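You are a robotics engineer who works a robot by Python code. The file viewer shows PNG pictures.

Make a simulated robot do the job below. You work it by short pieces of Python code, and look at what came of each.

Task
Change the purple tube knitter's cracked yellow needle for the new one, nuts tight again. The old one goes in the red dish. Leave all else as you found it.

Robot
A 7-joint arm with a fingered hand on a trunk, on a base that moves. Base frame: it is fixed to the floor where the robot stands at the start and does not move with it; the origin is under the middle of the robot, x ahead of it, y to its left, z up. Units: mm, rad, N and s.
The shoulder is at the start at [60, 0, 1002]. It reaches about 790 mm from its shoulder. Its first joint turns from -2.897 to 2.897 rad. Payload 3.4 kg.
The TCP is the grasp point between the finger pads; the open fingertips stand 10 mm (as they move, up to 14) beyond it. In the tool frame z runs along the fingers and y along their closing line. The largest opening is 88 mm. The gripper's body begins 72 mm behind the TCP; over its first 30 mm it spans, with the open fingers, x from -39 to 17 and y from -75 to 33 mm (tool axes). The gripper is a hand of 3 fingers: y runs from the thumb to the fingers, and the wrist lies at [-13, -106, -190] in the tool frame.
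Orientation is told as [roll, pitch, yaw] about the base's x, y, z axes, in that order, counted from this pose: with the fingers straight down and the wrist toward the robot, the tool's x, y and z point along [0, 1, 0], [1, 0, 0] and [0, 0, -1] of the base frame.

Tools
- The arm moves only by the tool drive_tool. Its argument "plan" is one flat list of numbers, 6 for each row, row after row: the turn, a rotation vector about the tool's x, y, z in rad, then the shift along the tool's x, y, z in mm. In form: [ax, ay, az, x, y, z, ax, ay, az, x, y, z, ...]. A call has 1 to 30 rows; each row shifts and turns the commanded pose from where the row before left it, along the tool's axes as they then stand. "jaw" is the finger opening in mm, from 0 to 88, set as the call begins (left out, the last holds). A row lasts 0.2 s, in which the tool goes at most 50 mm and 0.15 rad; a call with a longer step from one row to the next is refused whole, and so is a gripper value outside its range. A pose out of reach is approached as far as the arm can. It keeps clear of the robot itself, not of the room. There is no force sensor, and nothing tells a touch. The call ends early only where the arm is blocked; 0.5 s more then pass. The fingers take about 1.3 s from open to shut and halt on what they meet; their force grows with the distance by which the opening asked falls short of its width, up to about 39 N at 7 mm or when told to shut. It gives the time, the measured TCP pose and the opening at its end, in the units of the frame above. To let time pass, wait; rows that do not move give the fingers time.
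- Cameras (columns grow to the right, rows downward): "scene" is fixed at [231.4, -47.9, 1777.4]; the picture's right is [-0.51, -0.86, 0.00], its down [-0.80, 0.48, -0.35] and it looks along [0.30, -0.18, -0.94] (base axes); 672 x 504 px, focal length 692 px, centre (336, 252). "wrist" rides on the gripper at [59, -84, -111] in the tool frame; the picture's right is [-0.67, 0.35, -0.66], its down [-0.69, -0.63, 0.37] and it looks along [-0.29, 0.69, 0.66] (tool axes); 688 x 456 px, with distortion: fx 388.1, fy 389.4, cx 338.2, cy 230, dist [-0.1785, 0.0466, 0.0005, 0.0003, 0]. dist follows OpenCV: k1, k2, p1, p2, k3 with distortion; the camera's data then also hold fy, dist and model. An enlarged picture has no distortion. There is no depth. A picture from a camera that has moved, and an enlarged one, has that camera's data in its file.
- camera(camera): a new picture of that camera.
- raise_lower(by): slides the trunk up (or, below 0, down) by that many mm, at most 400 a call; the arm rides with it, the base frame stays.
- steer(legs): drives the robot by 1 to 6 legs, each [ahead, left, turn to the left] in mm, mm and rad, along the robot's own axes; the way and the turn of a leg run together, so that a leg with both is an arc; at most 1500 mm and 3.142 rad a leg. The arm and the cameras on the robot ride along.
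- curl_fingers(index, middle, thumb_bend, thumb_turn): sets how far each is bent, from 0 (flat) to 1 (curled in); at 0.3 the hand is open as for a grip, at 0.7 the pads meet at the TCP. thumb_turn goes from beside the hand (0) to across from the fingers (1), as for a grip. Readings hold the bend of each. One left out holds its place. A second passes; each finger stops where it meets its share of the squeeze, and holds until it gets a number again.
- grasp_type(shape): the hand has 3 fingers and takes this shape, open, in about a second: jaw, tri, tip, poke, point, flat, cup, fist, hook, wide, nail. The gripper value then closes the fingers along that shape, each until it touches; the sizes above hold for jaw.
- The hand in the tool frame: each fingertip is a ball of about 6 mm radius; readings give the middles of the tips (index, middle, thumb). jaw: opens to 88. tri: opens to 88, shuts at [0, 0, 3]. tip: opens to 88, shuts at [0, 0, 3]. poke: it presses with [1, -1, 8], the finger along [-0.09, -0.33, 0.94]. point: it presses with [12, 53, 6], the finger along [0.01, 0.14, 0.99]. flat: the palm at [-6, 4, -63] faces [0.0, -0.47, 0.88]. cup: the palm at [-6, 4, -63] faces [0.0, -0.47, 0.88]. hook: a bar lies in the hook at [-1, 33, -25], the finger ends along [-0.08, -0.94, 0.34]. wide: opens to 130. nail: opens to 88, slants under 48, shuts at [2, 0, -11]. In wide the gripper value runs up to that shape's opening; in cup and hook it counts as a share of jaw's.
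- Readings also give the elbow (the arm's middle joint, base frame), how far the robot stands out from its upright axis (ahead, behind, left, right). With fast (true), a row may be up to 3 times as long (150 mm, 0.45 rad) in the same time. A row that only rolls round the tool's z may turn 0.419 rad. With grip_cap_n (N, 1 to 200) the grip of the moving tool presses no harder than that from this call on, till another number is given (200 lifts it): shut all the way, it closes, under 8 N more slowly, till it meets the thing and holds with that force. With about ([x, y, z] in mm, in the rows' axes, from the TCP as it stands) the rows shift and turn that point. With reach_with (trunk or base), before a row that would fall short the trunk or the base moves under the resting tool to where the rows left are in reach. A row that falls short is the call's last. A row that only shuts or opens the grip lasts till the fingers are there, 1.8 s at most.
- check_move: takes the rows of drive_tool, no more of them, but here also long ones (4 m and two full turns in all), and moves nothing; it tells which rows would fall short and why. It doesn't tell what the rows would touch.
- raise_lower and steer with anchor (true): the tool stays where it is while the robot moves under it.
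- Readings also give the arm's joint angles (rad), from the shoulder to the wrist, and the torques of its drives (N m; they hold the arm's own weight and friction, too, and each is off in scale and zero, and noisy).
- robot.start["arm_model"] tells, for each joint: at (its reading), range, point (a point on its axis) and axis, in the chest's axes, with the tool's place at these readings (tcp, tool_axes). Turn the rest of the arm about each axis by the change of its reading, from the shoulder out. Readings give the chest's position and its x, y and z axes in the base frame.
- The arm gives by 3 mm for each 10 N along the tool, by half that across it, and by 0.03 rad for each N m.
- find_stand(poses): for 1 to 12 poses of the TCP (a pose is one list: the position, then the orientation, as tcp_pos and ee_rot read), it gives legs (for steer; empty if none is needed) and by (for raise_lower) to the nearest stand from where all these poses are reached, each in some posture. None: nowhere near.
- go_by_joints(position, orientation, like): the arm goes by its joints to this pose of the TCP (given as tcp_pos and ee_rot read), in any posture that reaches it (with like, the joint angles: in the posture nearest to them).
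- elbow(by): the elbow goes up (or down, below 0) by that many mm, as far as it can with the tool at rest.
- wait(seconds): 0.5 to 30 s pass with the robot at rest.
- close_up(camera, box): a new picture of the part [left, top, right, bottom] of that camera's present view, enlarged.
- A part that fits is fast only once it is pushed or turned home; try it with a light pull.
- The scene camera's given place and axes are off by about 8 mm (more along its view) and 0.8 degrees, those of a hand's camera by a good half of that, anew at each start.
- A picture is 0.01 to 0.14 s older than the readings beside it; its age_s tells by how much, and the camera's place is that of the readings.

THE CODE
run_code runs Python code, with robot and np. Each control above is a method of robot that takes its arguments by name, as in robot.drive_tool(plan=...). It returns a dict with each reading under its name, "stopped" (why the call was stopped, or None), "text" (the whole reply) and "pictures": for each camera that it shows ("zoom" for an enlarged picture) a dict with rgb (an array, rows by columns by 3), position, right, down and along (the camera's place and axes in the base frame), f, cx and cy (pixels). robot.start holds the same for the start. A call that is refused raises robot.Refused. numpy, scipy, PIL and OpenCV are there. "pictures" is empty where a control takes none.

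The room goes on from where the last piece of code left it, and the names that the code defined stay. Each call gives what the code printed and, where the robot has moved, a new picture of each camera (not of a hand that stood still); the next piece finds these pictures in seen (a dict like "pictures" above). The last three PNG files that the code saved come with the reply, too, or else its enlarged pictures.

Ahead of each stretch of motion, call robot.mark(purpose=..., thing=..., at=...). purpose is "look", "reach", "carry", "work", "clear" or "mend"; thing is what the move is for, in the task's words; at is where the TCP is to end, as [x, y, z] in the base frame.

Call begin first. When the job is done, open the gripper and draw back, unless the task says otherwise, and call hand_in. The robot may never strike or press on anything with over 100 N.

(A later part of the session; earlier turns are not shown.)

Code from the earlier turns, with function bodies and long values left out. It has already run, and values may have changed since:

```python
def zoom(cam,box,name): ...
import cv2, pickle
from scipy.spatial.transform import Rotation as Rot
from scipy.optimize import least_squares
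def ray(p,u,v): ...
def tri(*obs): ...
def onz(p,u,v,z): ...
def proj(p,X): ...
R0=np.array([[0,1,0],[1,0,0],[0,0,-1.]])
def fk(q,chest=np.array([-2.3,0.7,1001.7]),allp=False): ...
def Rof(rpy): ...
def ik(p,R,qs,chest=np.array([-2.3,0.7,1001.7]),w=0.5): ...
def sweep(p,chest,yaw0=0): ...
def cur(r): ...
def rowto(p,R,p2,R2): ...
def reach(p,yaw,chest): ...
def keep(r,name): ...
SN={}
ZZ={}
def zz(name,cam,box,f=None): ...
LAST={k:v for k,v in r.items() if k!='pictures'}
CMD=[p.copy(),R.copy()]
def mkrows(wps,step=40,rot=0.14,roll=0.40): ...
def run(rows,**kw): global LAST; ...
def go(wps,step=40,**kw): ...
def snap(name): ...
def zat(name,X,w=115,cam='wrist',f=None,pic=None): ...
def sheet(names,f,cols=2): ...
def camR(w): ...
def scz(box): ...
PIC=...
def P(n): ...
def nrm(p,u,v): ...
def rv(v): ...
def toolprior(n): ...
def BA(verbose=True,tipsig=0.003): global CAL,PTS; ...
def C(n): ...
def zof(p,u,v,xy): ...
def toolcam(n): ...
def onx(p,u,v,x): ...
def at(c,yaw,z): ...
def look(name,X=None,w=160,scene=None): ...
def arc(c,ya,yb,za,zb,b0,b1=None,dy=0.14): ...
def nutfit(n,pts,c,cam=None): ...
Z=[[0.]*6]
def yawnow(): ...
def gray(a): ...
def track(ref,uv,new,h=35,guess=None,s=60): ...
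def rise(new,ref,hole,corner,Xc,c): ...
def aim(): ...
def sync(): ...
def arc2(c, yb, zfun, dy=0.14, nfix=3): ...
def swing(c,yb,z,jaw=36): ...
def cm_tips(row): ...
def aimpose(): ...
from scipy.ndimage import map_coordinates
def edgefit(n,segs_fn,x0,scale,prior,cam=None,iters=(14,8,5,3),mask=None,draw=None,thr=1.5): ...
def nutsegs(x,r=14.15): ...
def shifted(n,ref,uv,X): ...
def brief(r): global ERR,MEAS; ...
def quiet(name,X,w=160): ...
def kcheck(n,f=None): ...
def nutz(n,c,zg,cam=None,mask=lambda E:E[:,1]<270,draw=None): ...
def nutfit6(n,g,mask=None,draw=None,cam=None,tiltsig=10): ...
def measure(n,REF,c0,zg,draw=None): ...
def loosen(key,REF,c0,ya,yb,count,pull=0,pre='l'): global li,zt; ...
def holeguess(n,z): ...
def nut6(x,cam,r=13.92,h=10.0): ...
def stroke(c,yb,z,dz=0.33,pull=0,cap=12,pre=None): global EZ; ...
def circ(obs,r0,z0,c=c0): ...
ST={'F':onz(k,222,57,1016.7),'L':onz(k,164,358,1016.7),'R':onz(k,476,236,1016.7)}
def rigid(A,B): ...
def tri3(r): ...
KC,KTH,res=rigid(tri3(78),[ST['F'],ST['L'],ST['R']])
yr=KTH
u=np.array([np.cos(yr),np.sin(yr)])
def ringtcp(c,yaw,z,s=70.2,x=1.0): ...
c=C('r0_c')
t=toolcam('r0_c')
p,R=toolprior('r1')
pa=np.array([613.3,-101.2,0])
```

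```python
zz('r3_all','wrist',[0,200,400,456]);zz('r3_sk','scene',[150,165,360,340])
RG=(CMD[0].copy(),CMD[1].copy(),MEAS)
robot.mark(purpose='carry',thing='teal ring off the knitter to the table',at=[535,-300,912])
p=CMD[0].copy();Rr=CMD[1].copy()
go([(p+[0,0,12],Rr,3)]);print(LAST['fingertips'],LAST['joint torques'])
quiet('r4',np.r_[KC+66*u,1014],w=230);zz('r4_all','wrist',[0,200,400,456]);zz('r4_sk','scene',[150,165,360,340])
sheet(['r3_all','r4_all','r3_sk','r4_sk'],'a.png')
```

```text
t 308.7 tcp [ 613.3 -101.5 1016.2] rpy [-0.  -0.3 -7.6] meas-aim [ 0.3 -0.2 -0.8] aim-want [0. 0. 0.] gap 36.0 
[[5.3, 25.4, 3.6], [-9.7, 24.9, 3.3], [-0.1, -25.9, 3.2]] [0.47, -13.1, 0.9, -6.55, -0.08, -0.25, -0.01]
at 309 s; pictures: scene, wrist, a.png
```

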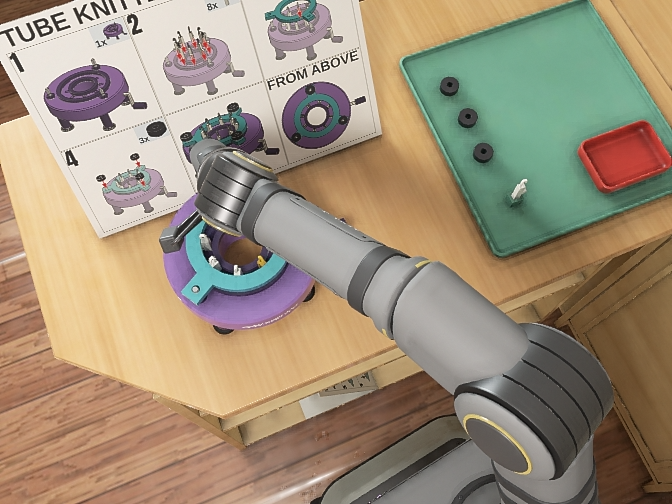

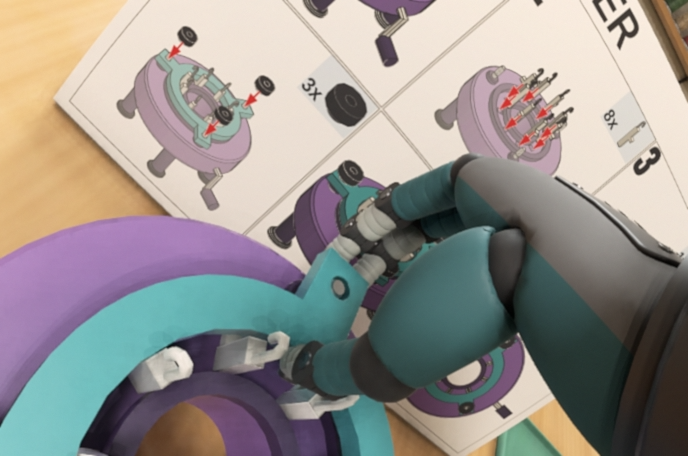

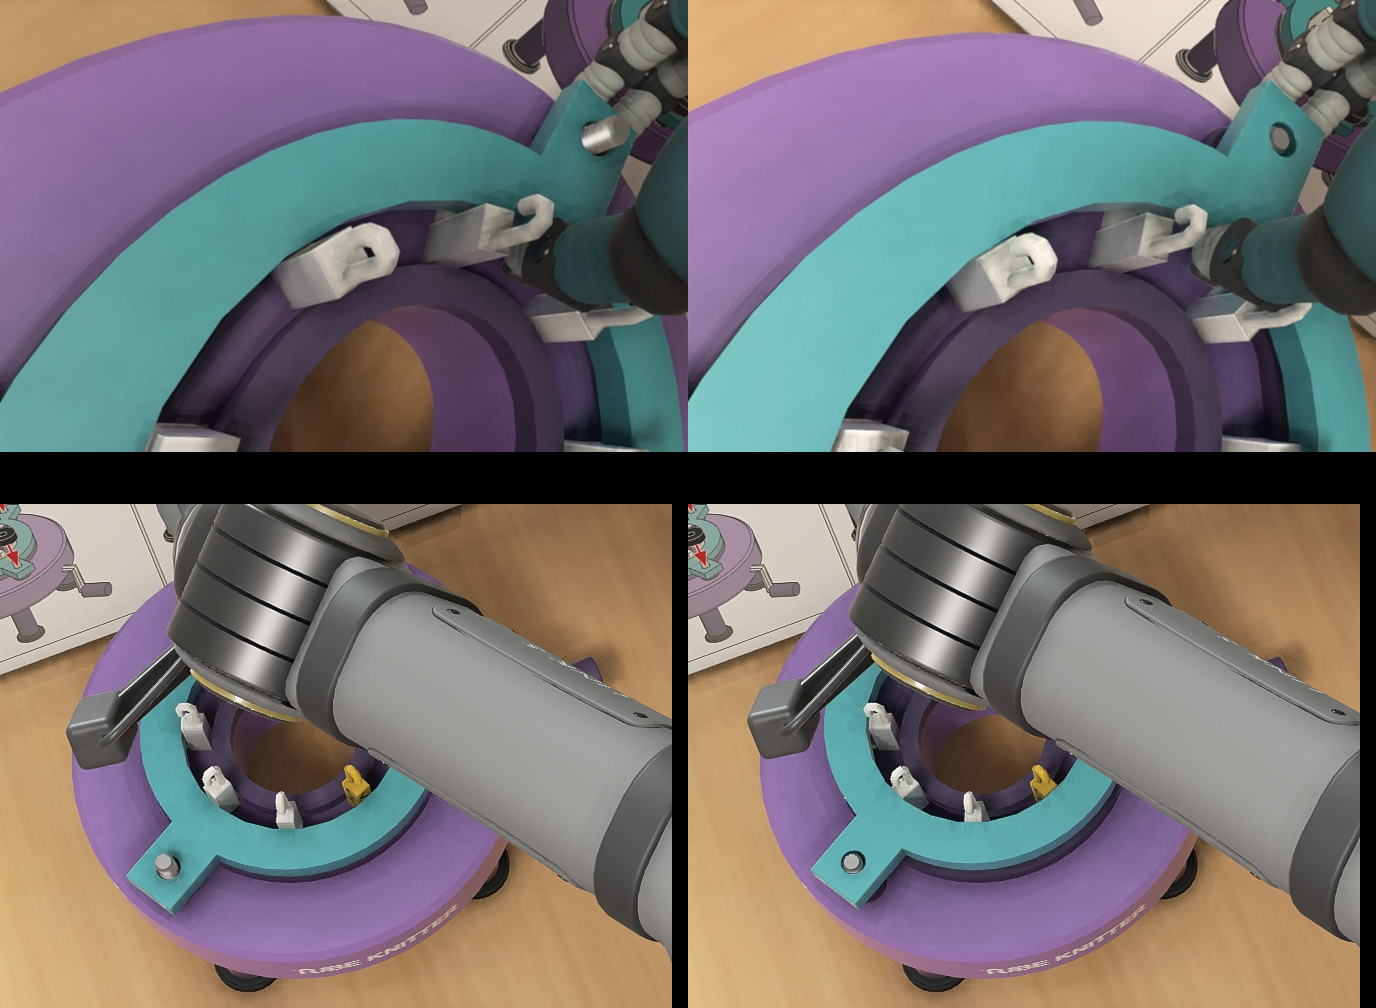

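```python
p=CMD[0].copy()
go([(p+[0,0,26],Rr,4),(p+[0,0,38],Rr,12)])
quiet('r5',np.r_[KC+66*u,1040],w=230);zz('r5_all','wrist',[0,200,400,456]);zz('r5_sk','scene',[150,165,360,340])
def planez(n1,n2,cx,cy,half=30,zs=np.arange(896,910,0.5)):
    g=np.mgrid[-half:half:0.5,-half:half:0.5].reshape(2,-1).T+[cx,cy];out=[]
    for z in zs:
        v=[]
        for n in (n1,n2):
            cam=C(n);U=proj(cam,np.c_[g,np.full(len(g),z)]);im=cv2.cvtColor(cam['rgb'],cv2.COLOR_RGB2GRAY).astype(np.float32)
            a=map_coordinates(im,[U[:,1],U[:,0]],order=1,mode='nearest').reshape(4*half,4*half);a=cv2.GaussianBlur(a,(0,0),1.5)-cv2.GaussianBlur(a,(0,0),8);v.append(a.ravel())
        out.append(np.corrcoef(*v)[0,1])
    return zs[np.argmax(out)],round(max(out),2),round(min(out),2)
for k in ['p2','p3','p4','h1','h4','g3','p1']: PIC[k+'_full']=(SN[k]['w'],k)
for a,b,cx,cy in [('p2_full','p3_full',500,-300),('p2_full','p4_full',520,-310),('p3_full','p4_full',560,-320),('h1_full','p4_full',540,-360),('h4_full','p3_full',580,-370),('p1_full','p4_full',520,-320)]: print(a,b,planez(a,b,cx,cy))
sheet(['r5_all','r5_sk'],'a.png')
```

```text
t 310.9 tcp [ 611.8 -101.5 1056. ] rpy [ 0.1 -0.  -7.5] meas-aim [-1.4 -0.6  1.2] aim-want [ 0.2  0.3 -0.2] gap 35.5 
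p2_full p3_full (np.float64(896.0), np.float64(0.17), np.float64(0.02))
p2_full p4_full (np.float64(907.0), np.float64(-0.04), np.float64(-0.07))
p3_full p4_full (np.float64(899.0), np.float64(0.68), np.float64(0.62))
h1_full p4_full (np.float64(899.5), np.float64(0.83), np.float64(-0.27))
h4_full p3_full (np.float64(898.0), np.float64(0.44), np.float64(-0.04))
p1_full p4_full (np.float64(900.0), np.float64(0.71), np.float64(-0.35))
at 311 s; pictures: scene, wrist, a.png
```

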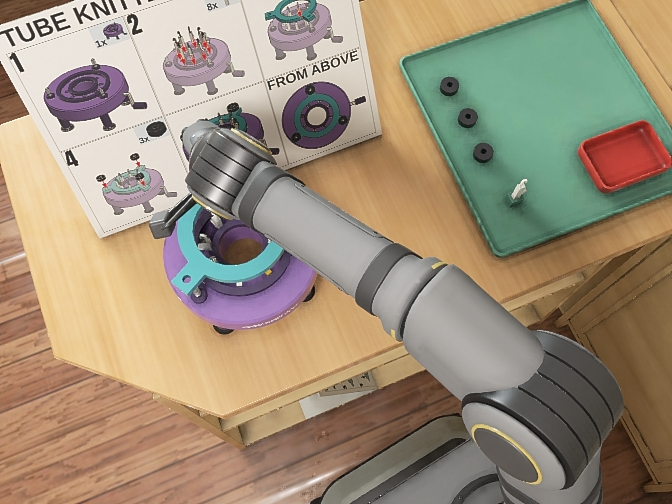

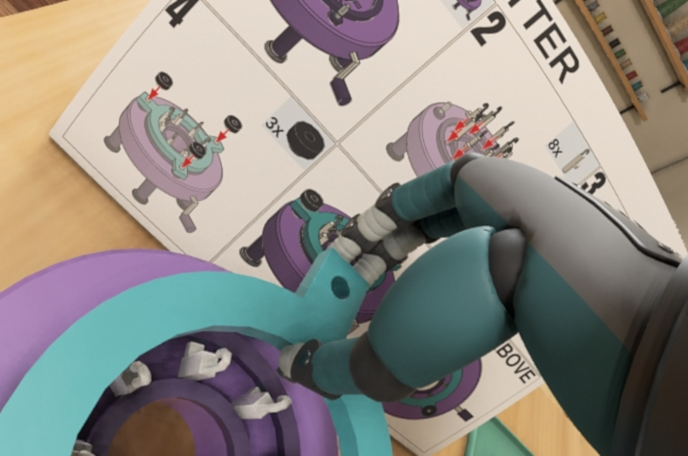

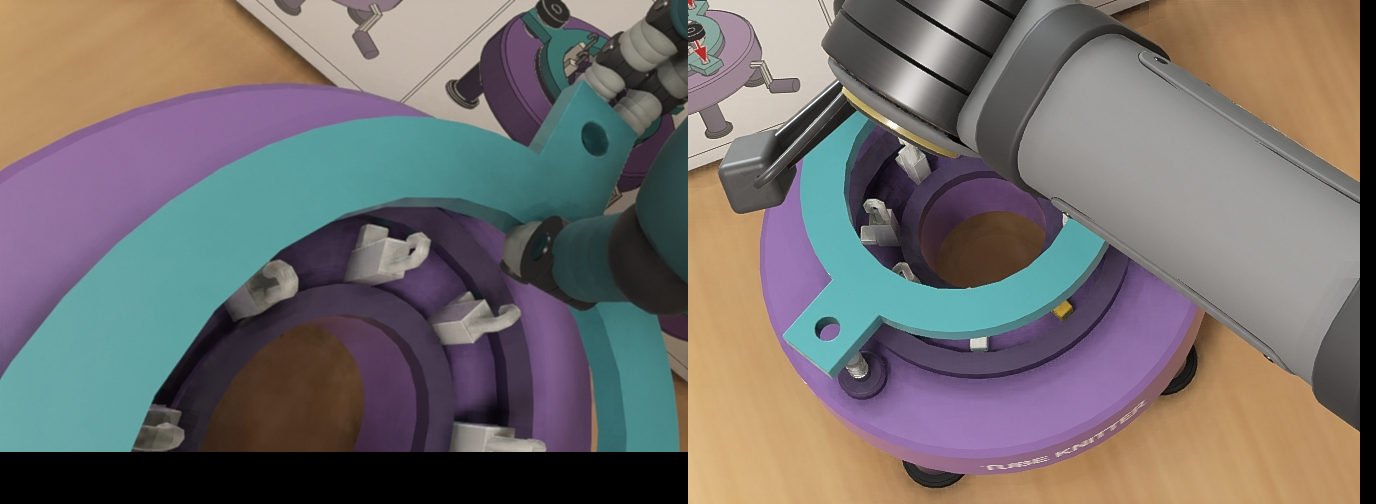

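```python
def multifit(views,x0,scale,prior,iters=(16,10,6,4,3),draw=None,thr=2.0):
    # views: list of (name, cam, segs_fn, mask)
    ims=[cv2.GaussianBlur(ZZ[v[0]][0]['rgb'].astype(np.float32),(0,0),1.0) for v in views];x=np.array(x0,float);ts=np.array([0.25,0.5,0.75])
    def pts(v,x):
        S=v[2](x);A=proj(v[1],S[:,0]);B=proj(v[1],S[:,1]);d=B-A;nn=np.c_[-d[:,1],d[:,0]]/np.linalg.norm(d,axis=1)[:,None]
        return (A[:,None]+d[:,None]*ts[None,:,None]).reshape(-1,2),np.repeat(nn,len(ts),0)
    for rad in iters:
        dat=[]
        for v,im in zip(views,ims):
            H,W=im.shape[:2];U,N=pts(v,x);o=np.arange(-rad-1,rad+1.01,0.5);Q=U[:,None]+N[:,None]*o[None,:,None]
            val=np.stack([map_coordinates(im[...,c],[Q[...,1],Q[...,0]],order=1,mode='nearest') for c in range(3)],-1)
            g=np.linalg.norm(val[:,4:]-val[:,:-4],axis=2)/2;k=(np.minimum(g,15)*np.exp(-(o[2:-2]/rad)**2/2)+g*0.02).argmax(1);gm=g[np.arange(len(k)),k]
            E=U+N*o[2:-2][k][:,None];ok=(gm>thr)&(E[:,0]>2)&(E[:,0]<W-3)&(E[:,1]>2)&(E[:,1]<H-3)
            if v[3] is not None: ok&=v[3](E)
            dat.append((E,N,np.minimum(gm,6)/6*ok))
        def f(y):
            r=np.concatenate([((pts(v,y)[0]-E)*N).sum(1)*w/1.5 for v,(E,N,w) in zip(views,dat)]);r=np.sign(r)*np.sqrt(np.log1p(r*r))
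            return np.r_[r,prior(y)]
        s=least_squares(f,x,x_scale=scale);x=s.x
    if draw is not None:
        for v in views:
            I=ZZ[v[0]][0]['rgb'].copy()
            for a,b in v[2](x):
                A=proj(v[1],[a,b])
                if np.abs(A).max()<3000: cv2.line(I,tuple(int(t) for t in A[0]*16),tuple(int(t) for t in A[1]*16),(255,255,0),1,cv2.LINE_AA,4)
            draw.append(I)
    return x,round(s.cost/max(1,sum((d[2]>0).sum() for d in dat)),2)
RI,RO,RT,TW=45.9,62.8,92.0,11.85
def ringlocal(ri=None,ro=None,rt=None,tw=None):
    ri=ri or RI;ro=ro or RO;rt=rt or RT;tw=tw or TW;S=[]
    P_=lambda r,a:[r*np.cos(np.radians(a)),r*np.sin(np.radians(a)),0]
    for a in range(0,360,8): S.append([P_(ri,a),P_(ri,a+8)])
    for t in (0,120,240):
        A=np.linspace(t+12,t+108,13)
        for a,b in zip(A[:-1],A[1:]): S.append([P_(ro,a),P_(ro,b)])
        Rz=rv([0,0,np.radians(t)]);q=[[62,tw,0],[77,tw,0],[rt,tw,0],[rt,0,0],[rt,-tw,0],[77,-tw,0],[62,-tw,0]]
        for a,b in zip(q[:-1],q[1:]): S.append([Rz@a,Rz@b])
        for a in range(0,360,45): S.append([Rz@(np.array(P_(4.95,a))+[78,0,0]),Rz@(np.array(P_(4.95,a+45))+[78,0,0])])
    return np.array(S)
def ringR(x): return rv([x[4]/57.3,x[5]/57.3,0])@rv([0,0,x[3]/57.3])
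RL=ringlocal()
def ringsegs(x): return RL@ringR(x).T+x[:3]
def tealmask(n,k=5):
    a=ZZ[n][0]['rgb'].astype(int);m=((a[...,1]>a[...,0]+22)&(a[...,2]>a[...,0]+22)).astype(np.uint8);m=cv2.dilate(m,np.ones((k,k),np.uint8))
    return lambda E:m[np.clip(E[:,1].astype(int),0,m.shape[0]-1),np.clip(E[:,0].astype(int),0,m.shape[1]-1)]>0
def ringfit(names,g,draw=None,sig=(3,3,3,5,5,5)):
    g=np.array(g,float);return multifit([(n,C(n),ringsegs,tealmask(n)) for n in names],g,[1]*6,lambda y:(y-g)/np.array(sig),draw=draw)
ZZ['k6']=(ZZ['k6'][0],'scene',{})
D=[]
x,e=multifit([('k6',C('k6'),lambda y:ringlocal(*y[3:7])@rv([0,0,y[2]/57.3]).T+[y[0],y[1],1005.2],tealmask('k6'))],[544.2,-91.8,-7.5,RI,RO,RT,TW],[1]*7,lambda y:[],iters=(5,4,3),draw=D);print(x,e)
x3,e=ringfit(['r3_all','r3_sk','r3_c'],[544.5,-91.8,1005.2,-7.5,0,0],D);print(x3,e)
D=D[:2]
x5,e=ringfit(['r5_all','r5_sk','r5_c'],[544,-90,1056,-8.5,0,0],D);print(x5,e)
for n,x in (('r3',x3),('r5',x5)):
    p,R=toolprior(n);print(n,R.T@(x[:3]-p),np.degrees(Rot.from_matrix(R0@R.T@ringR(x)).as_euler('xyz')))
sheet(D[:4],'a.png')
```

```text
[544.8  -92.43  -7.5   45.77  63.11  91.67  11.99] 0.02
[ 543.69  -92.88 1008.5    -7.66    1.09    1.95] 0.07
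[ 542.85  -91.29 1058.37   -8.38    0.73    0.85] 0.04
r3 [ -0.25 -69.52  -3.89] [ 0.89  2.36 -0.02]
r5 [  1.17 -69.74  -2.4 ] [ 0.46  0.97 -0.87]
at 311 s; pictures: a.png
```

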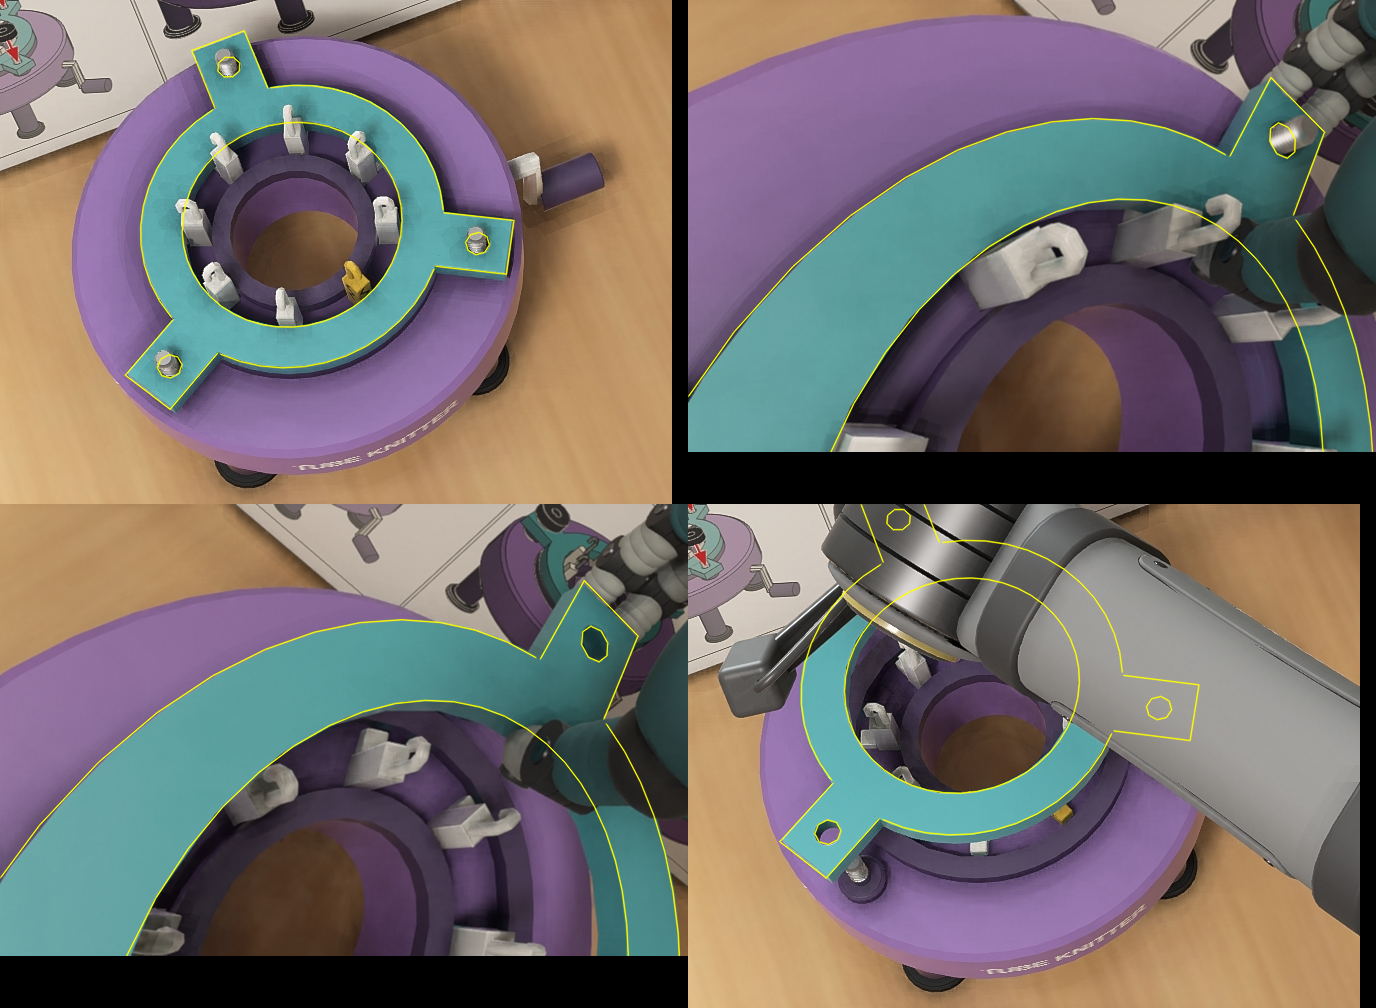

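```python
RI,RO,RT,TW=45.8,63.0,91.8,12.0;RL=ringlocal()
RP=np.array([467,-288.]);pk=ringtcp(RP,yr,0)
go([([590,-170,1058],yr,35),([548,-270,1052],yr,45),(pk+[0,3,1015],yr,40),(pk+[0,0,950],yr,35),(pk+[0,0,922],yr,14),(pk+[0,0,913],yr,4.5)])
print(LAST['joint torques'])
quiet('r6',pk+[0,0,905],w=230);zz('r6_all','wrist',[0,200,400,456]);zz('r6_sk','scene',[300,160,520,325])
D=[];x,e=ringfit(['r6_all','r6_sk','r6_c'],[RP[0]-1,RP[1]+1,915,-8.3,0.7,0.8],D);print(x,e);sheet(D,'a.png')
```

```text
t 314.2 tcp [ 536.7 -296.   913.9] rpy [ 0.1  0.  -7.6] meas-aim [ 0.2 -0.2  0.5] aim-want [-0.2  0.3  0.4] gap 35.1 
[-0.16, -9.98, 0.43, -5.47, -0.02, -0.42, 0.05]
[ 468.66 -288.08  914.55   -7.42    0.43    0.81] 0.04
at 314 s; pictures: scene, wrist, a.png
```

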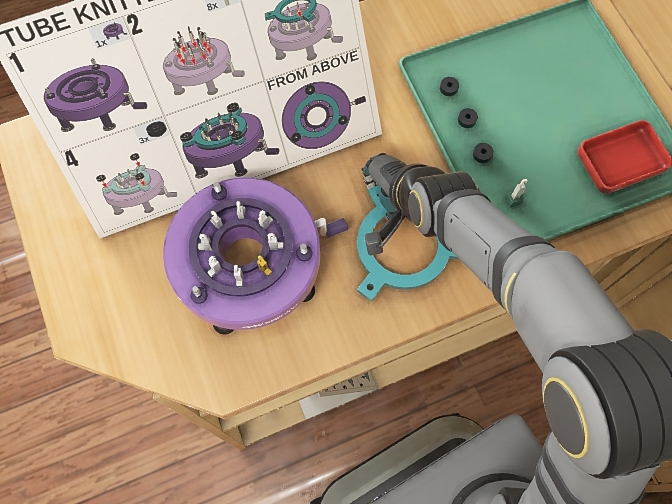

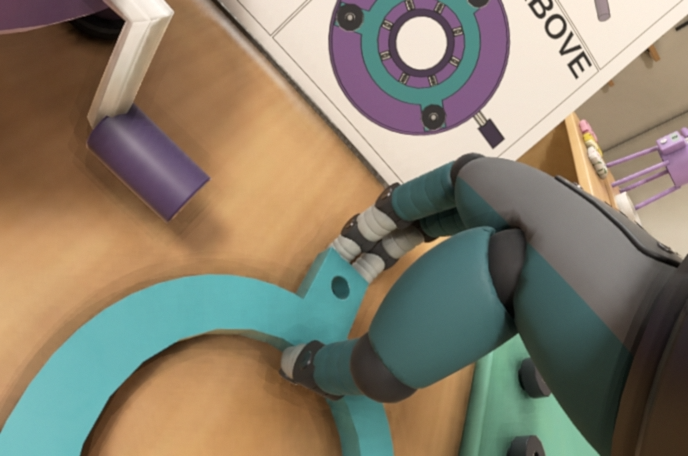

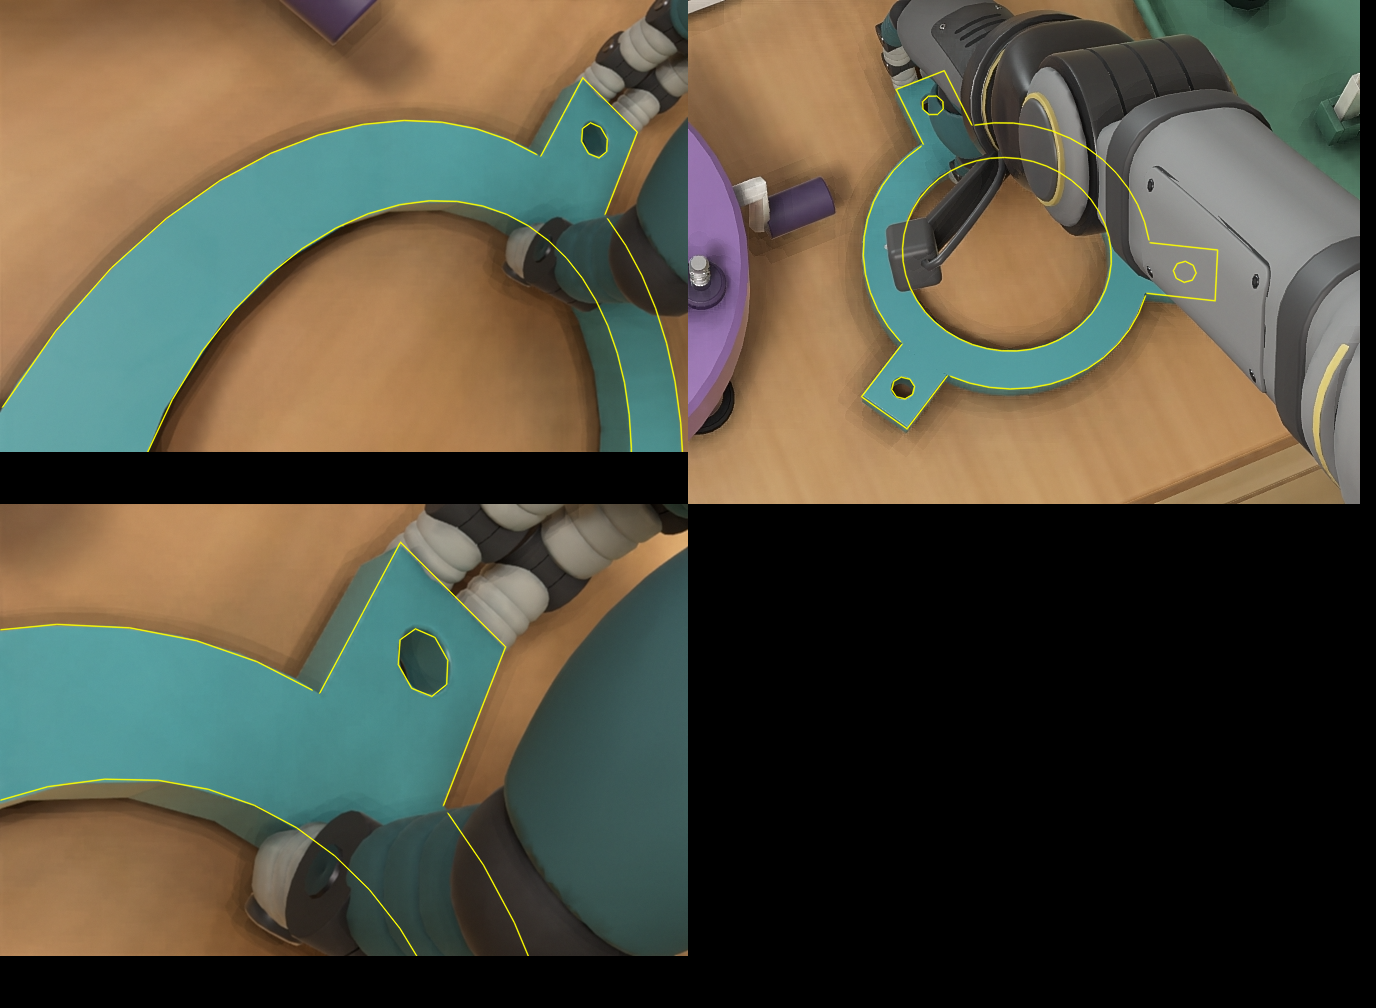

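```python
p=CMD[0].copy()
go([(p+[0,0,-4.4],yr,2.2)]);print(LAST['joint torques'])
quiet('r7',pk+[0,0,905],w=230)
robot.mark(purpose='clear',thing='teal ring on the table',at=[536,-296,960])
p=CMD[0].copy()
rows,_,_=mkrows([(p+[0,0,8],yr,4),(p+[0,0,24],yr,16),(p+[-3,3,60],yr,36)]);run(Z+rows,jaw=53)
quiet('r8',pk+[0,0,905],w=230);zz('r8_all','wrist',[0,200,400,456]);zz('r8_sk','scene',[300,160,520,325])
D=[];xr,e=ringfit(['r8_all','r8_sk','r8_c'],[468.6,-288,909.5,-7.4,0,0],D);print(xr,e)
zz('k7','scene',[150,165,360,340]);zz('k7y','scene',[205,205,317,289]);zz('k7z','scene',[235,240,291,282])
sheet([D[0],'k7','k7y','k7z'],'a.png')
```

```text
t 314.8 tcp [ 536.9 -296.4  910.9] rpy [ 0.1 -0.  -7.5] meas-aim [ 0.4 -0.5  1.8] aim-want [0. 0. 0.] gap 34.7 
[0.62, -8.97, 0.55, -5.2, -0.01, -0.34, -0.03]
t 317.4 tcp [ 535.2 -294.   968.6] rpy [ 0.  -0.1 -7.5] meas-aim [ 1.3 -1.2  0.1] aim-want [ 0.4  0.1 -0.5] gap 54.7 
[ 471.04 -288.04  909.33   -7.36   -0.04    0.9 ] 0.02
at 317 s; pictures: scene, wrist, a.png
```

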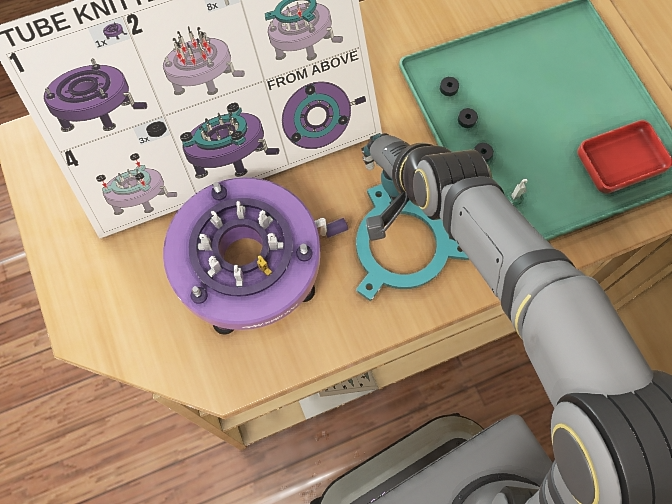

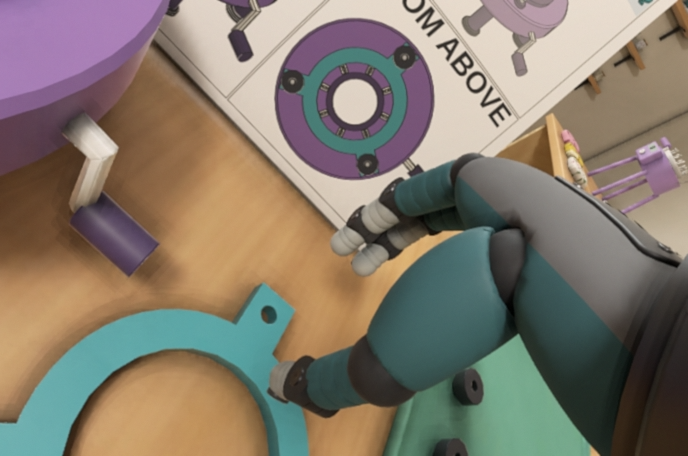

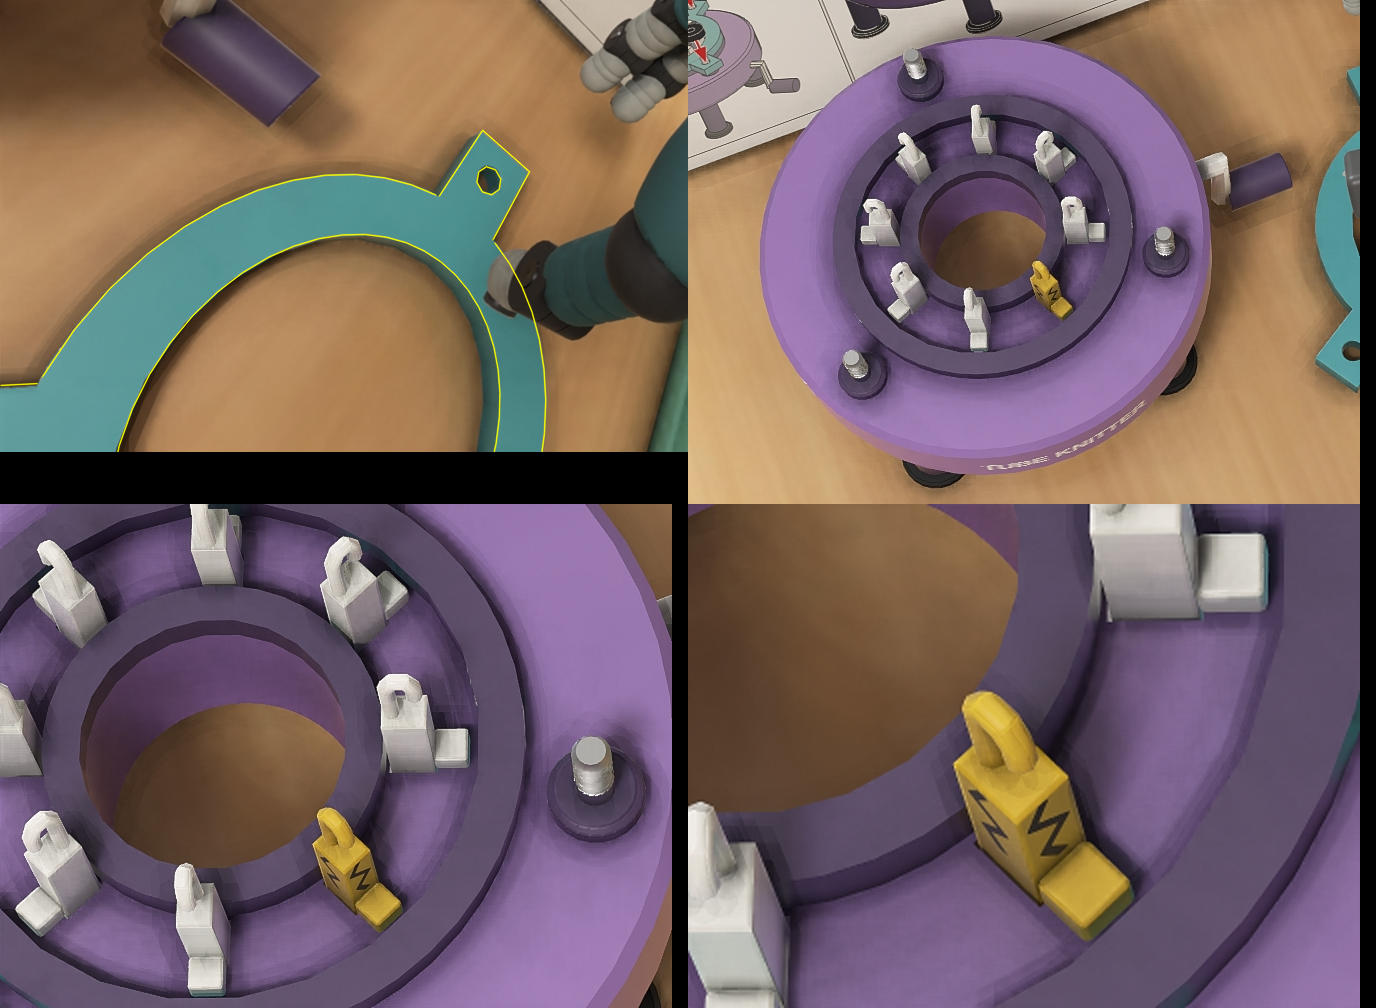

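```python
robot.mark(purpose='reach',thing='cracked yellow needle',at=[506,-102,1009])
r=robot.grasp_type(shape='tip');LAST={k:v for k,v in r.items() if k!='pictures'};brief(r);print(LAST['fingertips'],LAST['bend'])
k=C('k7z')
YT=np.array([onz(k,u,v,1013) for u,v in [(267,262),(316,319),(382,276),(335,228)]]);print(YT,YT.mean(0))
yN=np.radians(15)
go([([530,-275,1020],np.radians(-2),40),([512,-170,1062],np.radians(10),45),([505.8,-110,1060],yN,30),([505.8,-102.5,1045],yN,15)],jaw=18)
print(LAST['fingertips'],LAST['bend'])
quiet('y0',[505.8,-102.5,1022],w=200);zz('y0_s','scene',[205,205,317,289]);sheet(['y0_c','y0_s'],'a.png')
```

```text
t 318.3 tcp [ 534.8 -294.1  968.4] rpy [ 0.  -0.1 -7.5] meas-aim [ 1.1 -0.6 -0.2] aim-want [-0.3 -0.7  0.1] gap 82.8 
[[2.8, 49.1, 1.5], [-8.4, -1.9, -36.5], [0.4, -49.8, 1.7]] [0.31, 0.91, 0.34, 0.97]
[[ 509.11  -98.11 1013.  ]
 [ 501.46  -99.41 1013.  ]
 [ 502.07 -107.11 1013.  ]
 [ 508.81 -105.54 1013.  ]] [ 505.36 -102.54 1013.  ]
t 320.9 tcp [ 505.7 -101.8 1045.3] rpy [-0.1 -0.  15.1] meas-aim [-0.3  0.5  0.4] aim-want [ 0.1  0.2 -0.1] gap 15.7 
[[0.0, 15.1, 4.5], [-6.5, -3.8, -39.6], [-0.3, -15.4, 3.3]] [0.61, 0.93, 0.63, 1.0]
at 321 s; pictures: scene, wrist, a.png
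```

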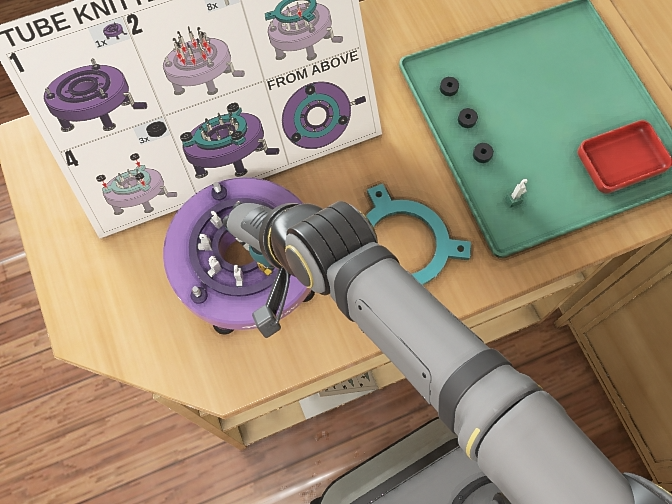

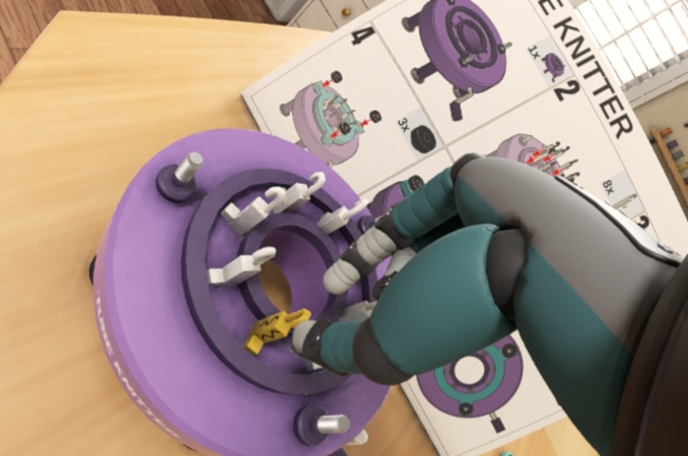

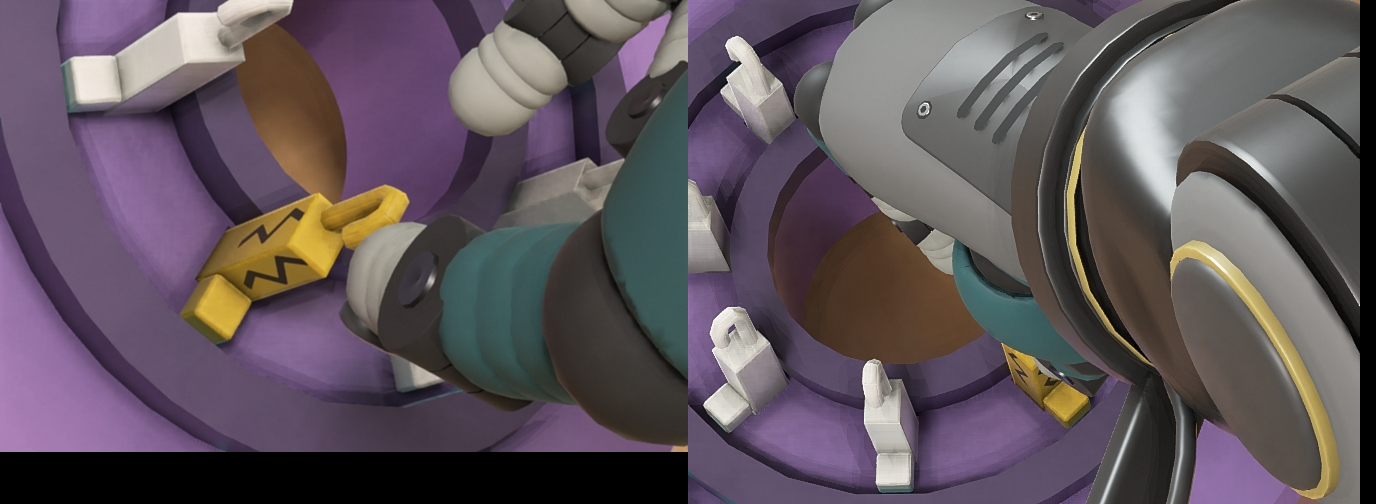

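```python
a,b=C('y0_c'),C('k7z')
YP={}
for nm,pa_,pb_ in [('in-left',(318,192),(267,262)),('out-left',(286,245),(305,318)),('out-right',(326,277),(381,276)),('butt root-left',(218,272),(352,376)),('butt end-left',(194,302),(392,419)),('butt end-right',(229,337),(442,376)),('butt root-right',(252,300),(399,339))]:
    X,e=tri((a,*pa_),(b,*pb_));YP[nm]=X;print(nm,X,e,onz(a,*pa_,1013 if nm[0]!='b' else 996))
zat('y0_Y',[503,-103,1003],w=115);zat('y0_sL',ST['L']);zat('y0_sR',ST['R']);zz('y0_sh','wrist',[200,30,400,162])
sheet(['y0_Y','y0_sL','y0_sR','y0_sh'],'a.png')
```

```text
in-left [ 509.58  -98.28 1011.62] [0.1, 0.1] [ 508.58  -98.04 1013.  ]
out-left [ 502.53  -99.92 1009.79] [1.3, 1.3] [ 499.73 -100.26 1013.  ]
out-right [ 502.13 -107.17 1012.72] [0.2, 0.2] [ 501.85 -107.21 1013.  ]
butt root-left [ 502.2  -101.39  990.72] [0.0, 0.0] [ 499.19 -100.3   996.  ]
butt end-left [ 496.36 -102.43  990.64] [0.2, 0.2] [ 493.68 -101.08  996.  ]
butt end-right [ 497.19 -109.11  991.73] [0.1, 0.1] [ 494.81 -108.07  996.  ]
butt root-right [ 502.05 -107.06  994.1 ] [0.1, 0.1] [ 500.91 -106.62  996.  ]
at 321 s; pictures: a.png
```

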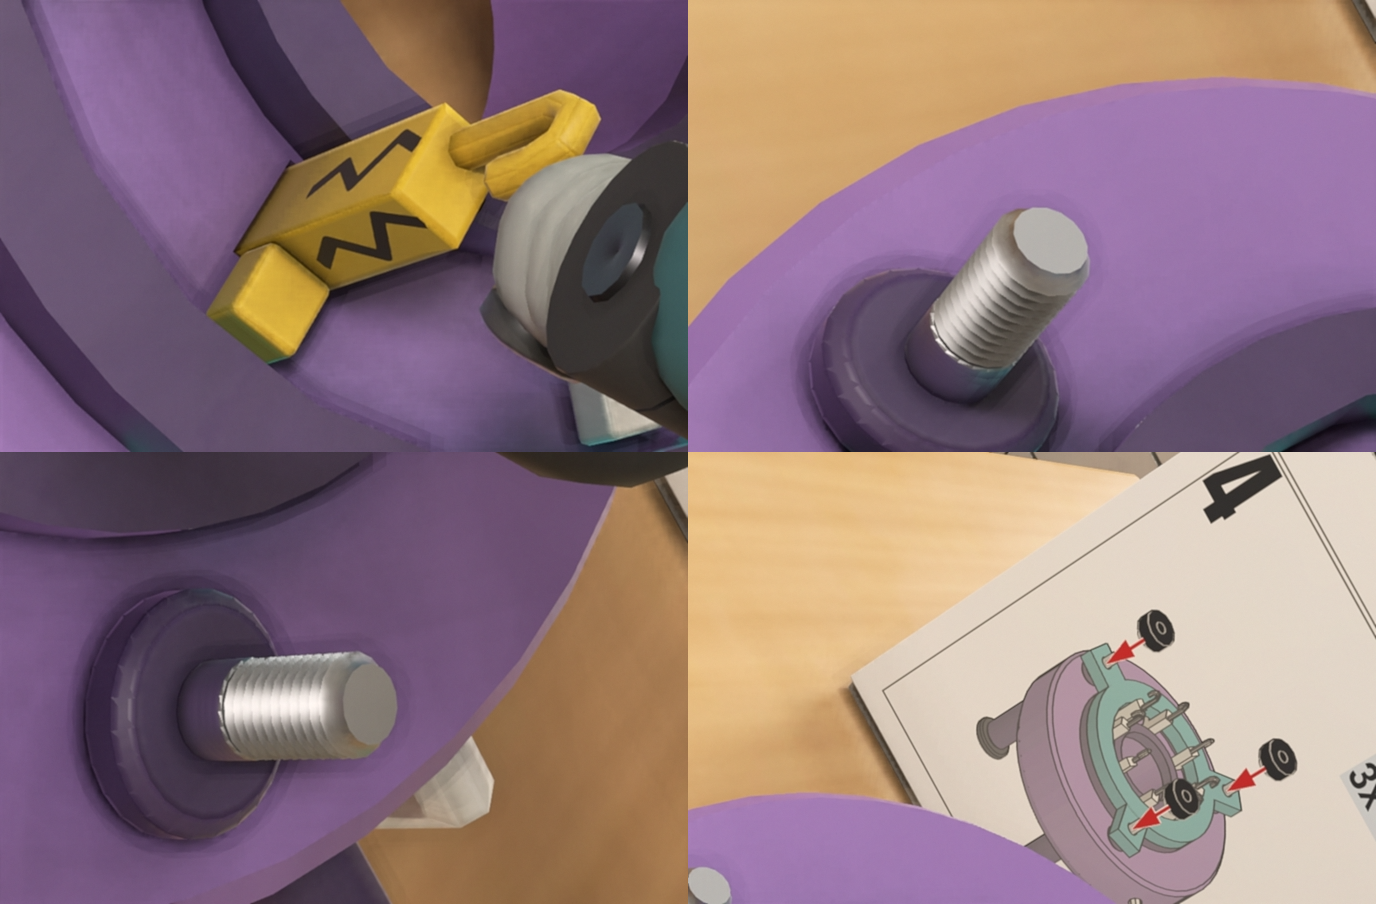

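```python
a=C('y0_Y');T=[onz(a,*q,1013) for q in [(445,103),(391,194),(459,249)]];print(T,(T[0]+T[2])/2,np.linalg.norm(T[0]-T[1]),np.linalg.norm(T[1]-T[2]))
print('floor',zof(a,291,165,T[0]),zof(a,237,252,T[1]),'butt top',zof(a,330,290,T[2]))
print('studs',onz(C('y0_sL'),363,240,1016.7),onz(C('y0_sR'),370,252,1016.7),ST)
SL=np.array([505.3,-102.6])
go([(np.r_[SL,1030],yN,8),(np.r_[SL,1016],yN,7),(np.r_[SL,1009.8],yN,3.2)])
quiet('y1',np.r_[SL,1007],w=150)
r=run(Z+Z,jaw=0,grip_cap_n=10);print(LAST['fingertips'],LAST['bend'])
quiet('y2',np.r_[SL,1007],w=150)
sheet(['y1_c','y2_c'],'a.png')
```

```text
[array([ 508.55,  -98.11, 1013.  ]), array([ 499.76, -100.39, 1013.  ]), array([ 501.83, -107.3 , 1013.  ])] [ 505.19 -102.71 1013.  ] 9.075505776571493 7.21734419820086
floor [508.57 -98.03 989.1 ] [ 499.73 -100.45  989.11] butt top [ 501.87 -107.22  993.91]
studs [ 513.91  -20.48 1016.7 ] [ 496.73 -154.16 1016.7 ] {'F': array([ 621.65, -101.43, 1016.7 ]), 'L': array([ 514.7 ,  -20.31, 1016.7 ]), 'R': array([ 496.23, -153.75, 1016.7 ])}
t 322.7 tcp [ 504.7 -103.6 1011.6] rpy [-0.  -0.  15.1] meas-aim [-0.8 -0.9  1.8] aim-want [ 0.2 -0.1  0.1] gap 15.8 
t 324.1 tcp [ 504.9 -103.6 1011.6] rpy [-0.  -0.  15.1] meas-aim [-0.3 -0.8  2. ] aim-want [-0.2 -0.1 -0.3] gap 4.1 
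[[1.2, 8.3, 3.7], [-6.9, -3.1, -45.2], [0.1, -7.8, 1.9]] [0.67, 0.97, 0.68, 1.0]
at 324 s; pictures: scene, wrist, a.png
```

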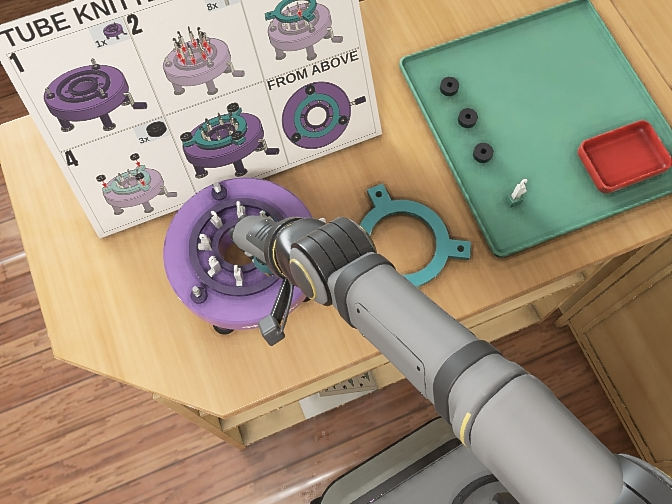

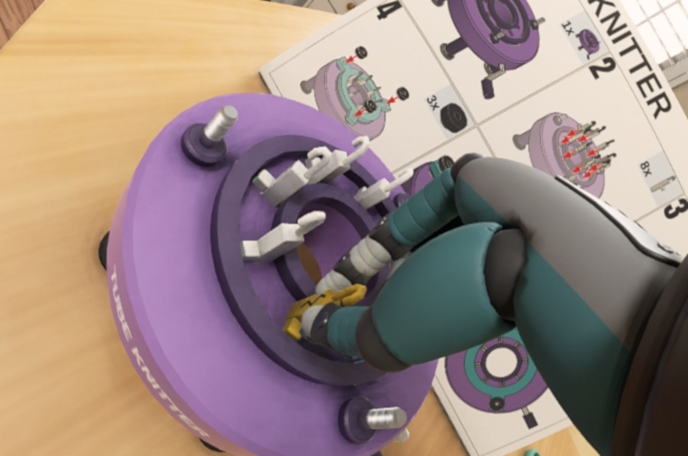

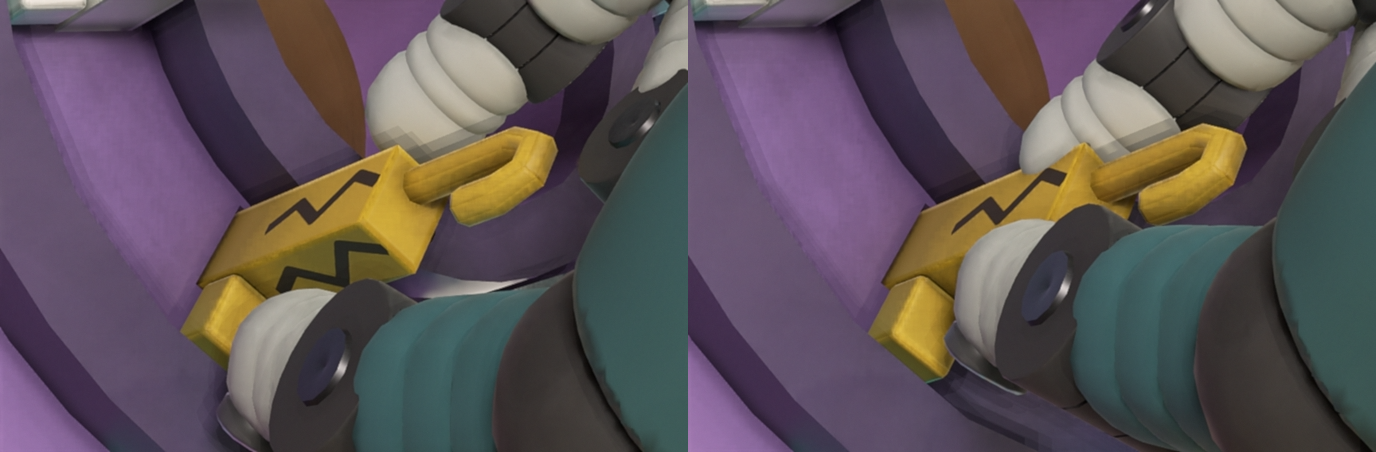

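```python
robot.mark(purpose='carry',thing='cracked yellow needle to the red dish',at=[418,-620,935])
p=CMD[0].copy();Rn=CMD[1].copy()
go([(p+[0,0,8],Rn,2.7),(p+[0,0,32],Rn,4)]);print(LAST['fingertips'],LAST['joint torques'])
quiet('y3',np.r_[SL,1012],w=190);zat('y3_slot',np.r_[SL,995],w=115);zz('y3_s','scene',[235,240,291,282])
sheet(['y3_c','y3_slot','y3_s'],'a.png')
```

```text
t 326.5 tcp [ 505.  -104.1 1042.6] rpy [-0.1 -0.1 15.1] meas-aim [ 0.1 -1.7  0.8] aim-want [-0.4  0.4  0.2] gap 5.2 
[[2.6, 7.6, 2.3], [-7.4, -1.3, -48.8], [0.6, -9.0, 2.5]] [-0.07, -6.13, -0.43, -6.27, 0.13, -0.41, -0.01]
at 327 s; pictures: scene, wrist, a.png
```

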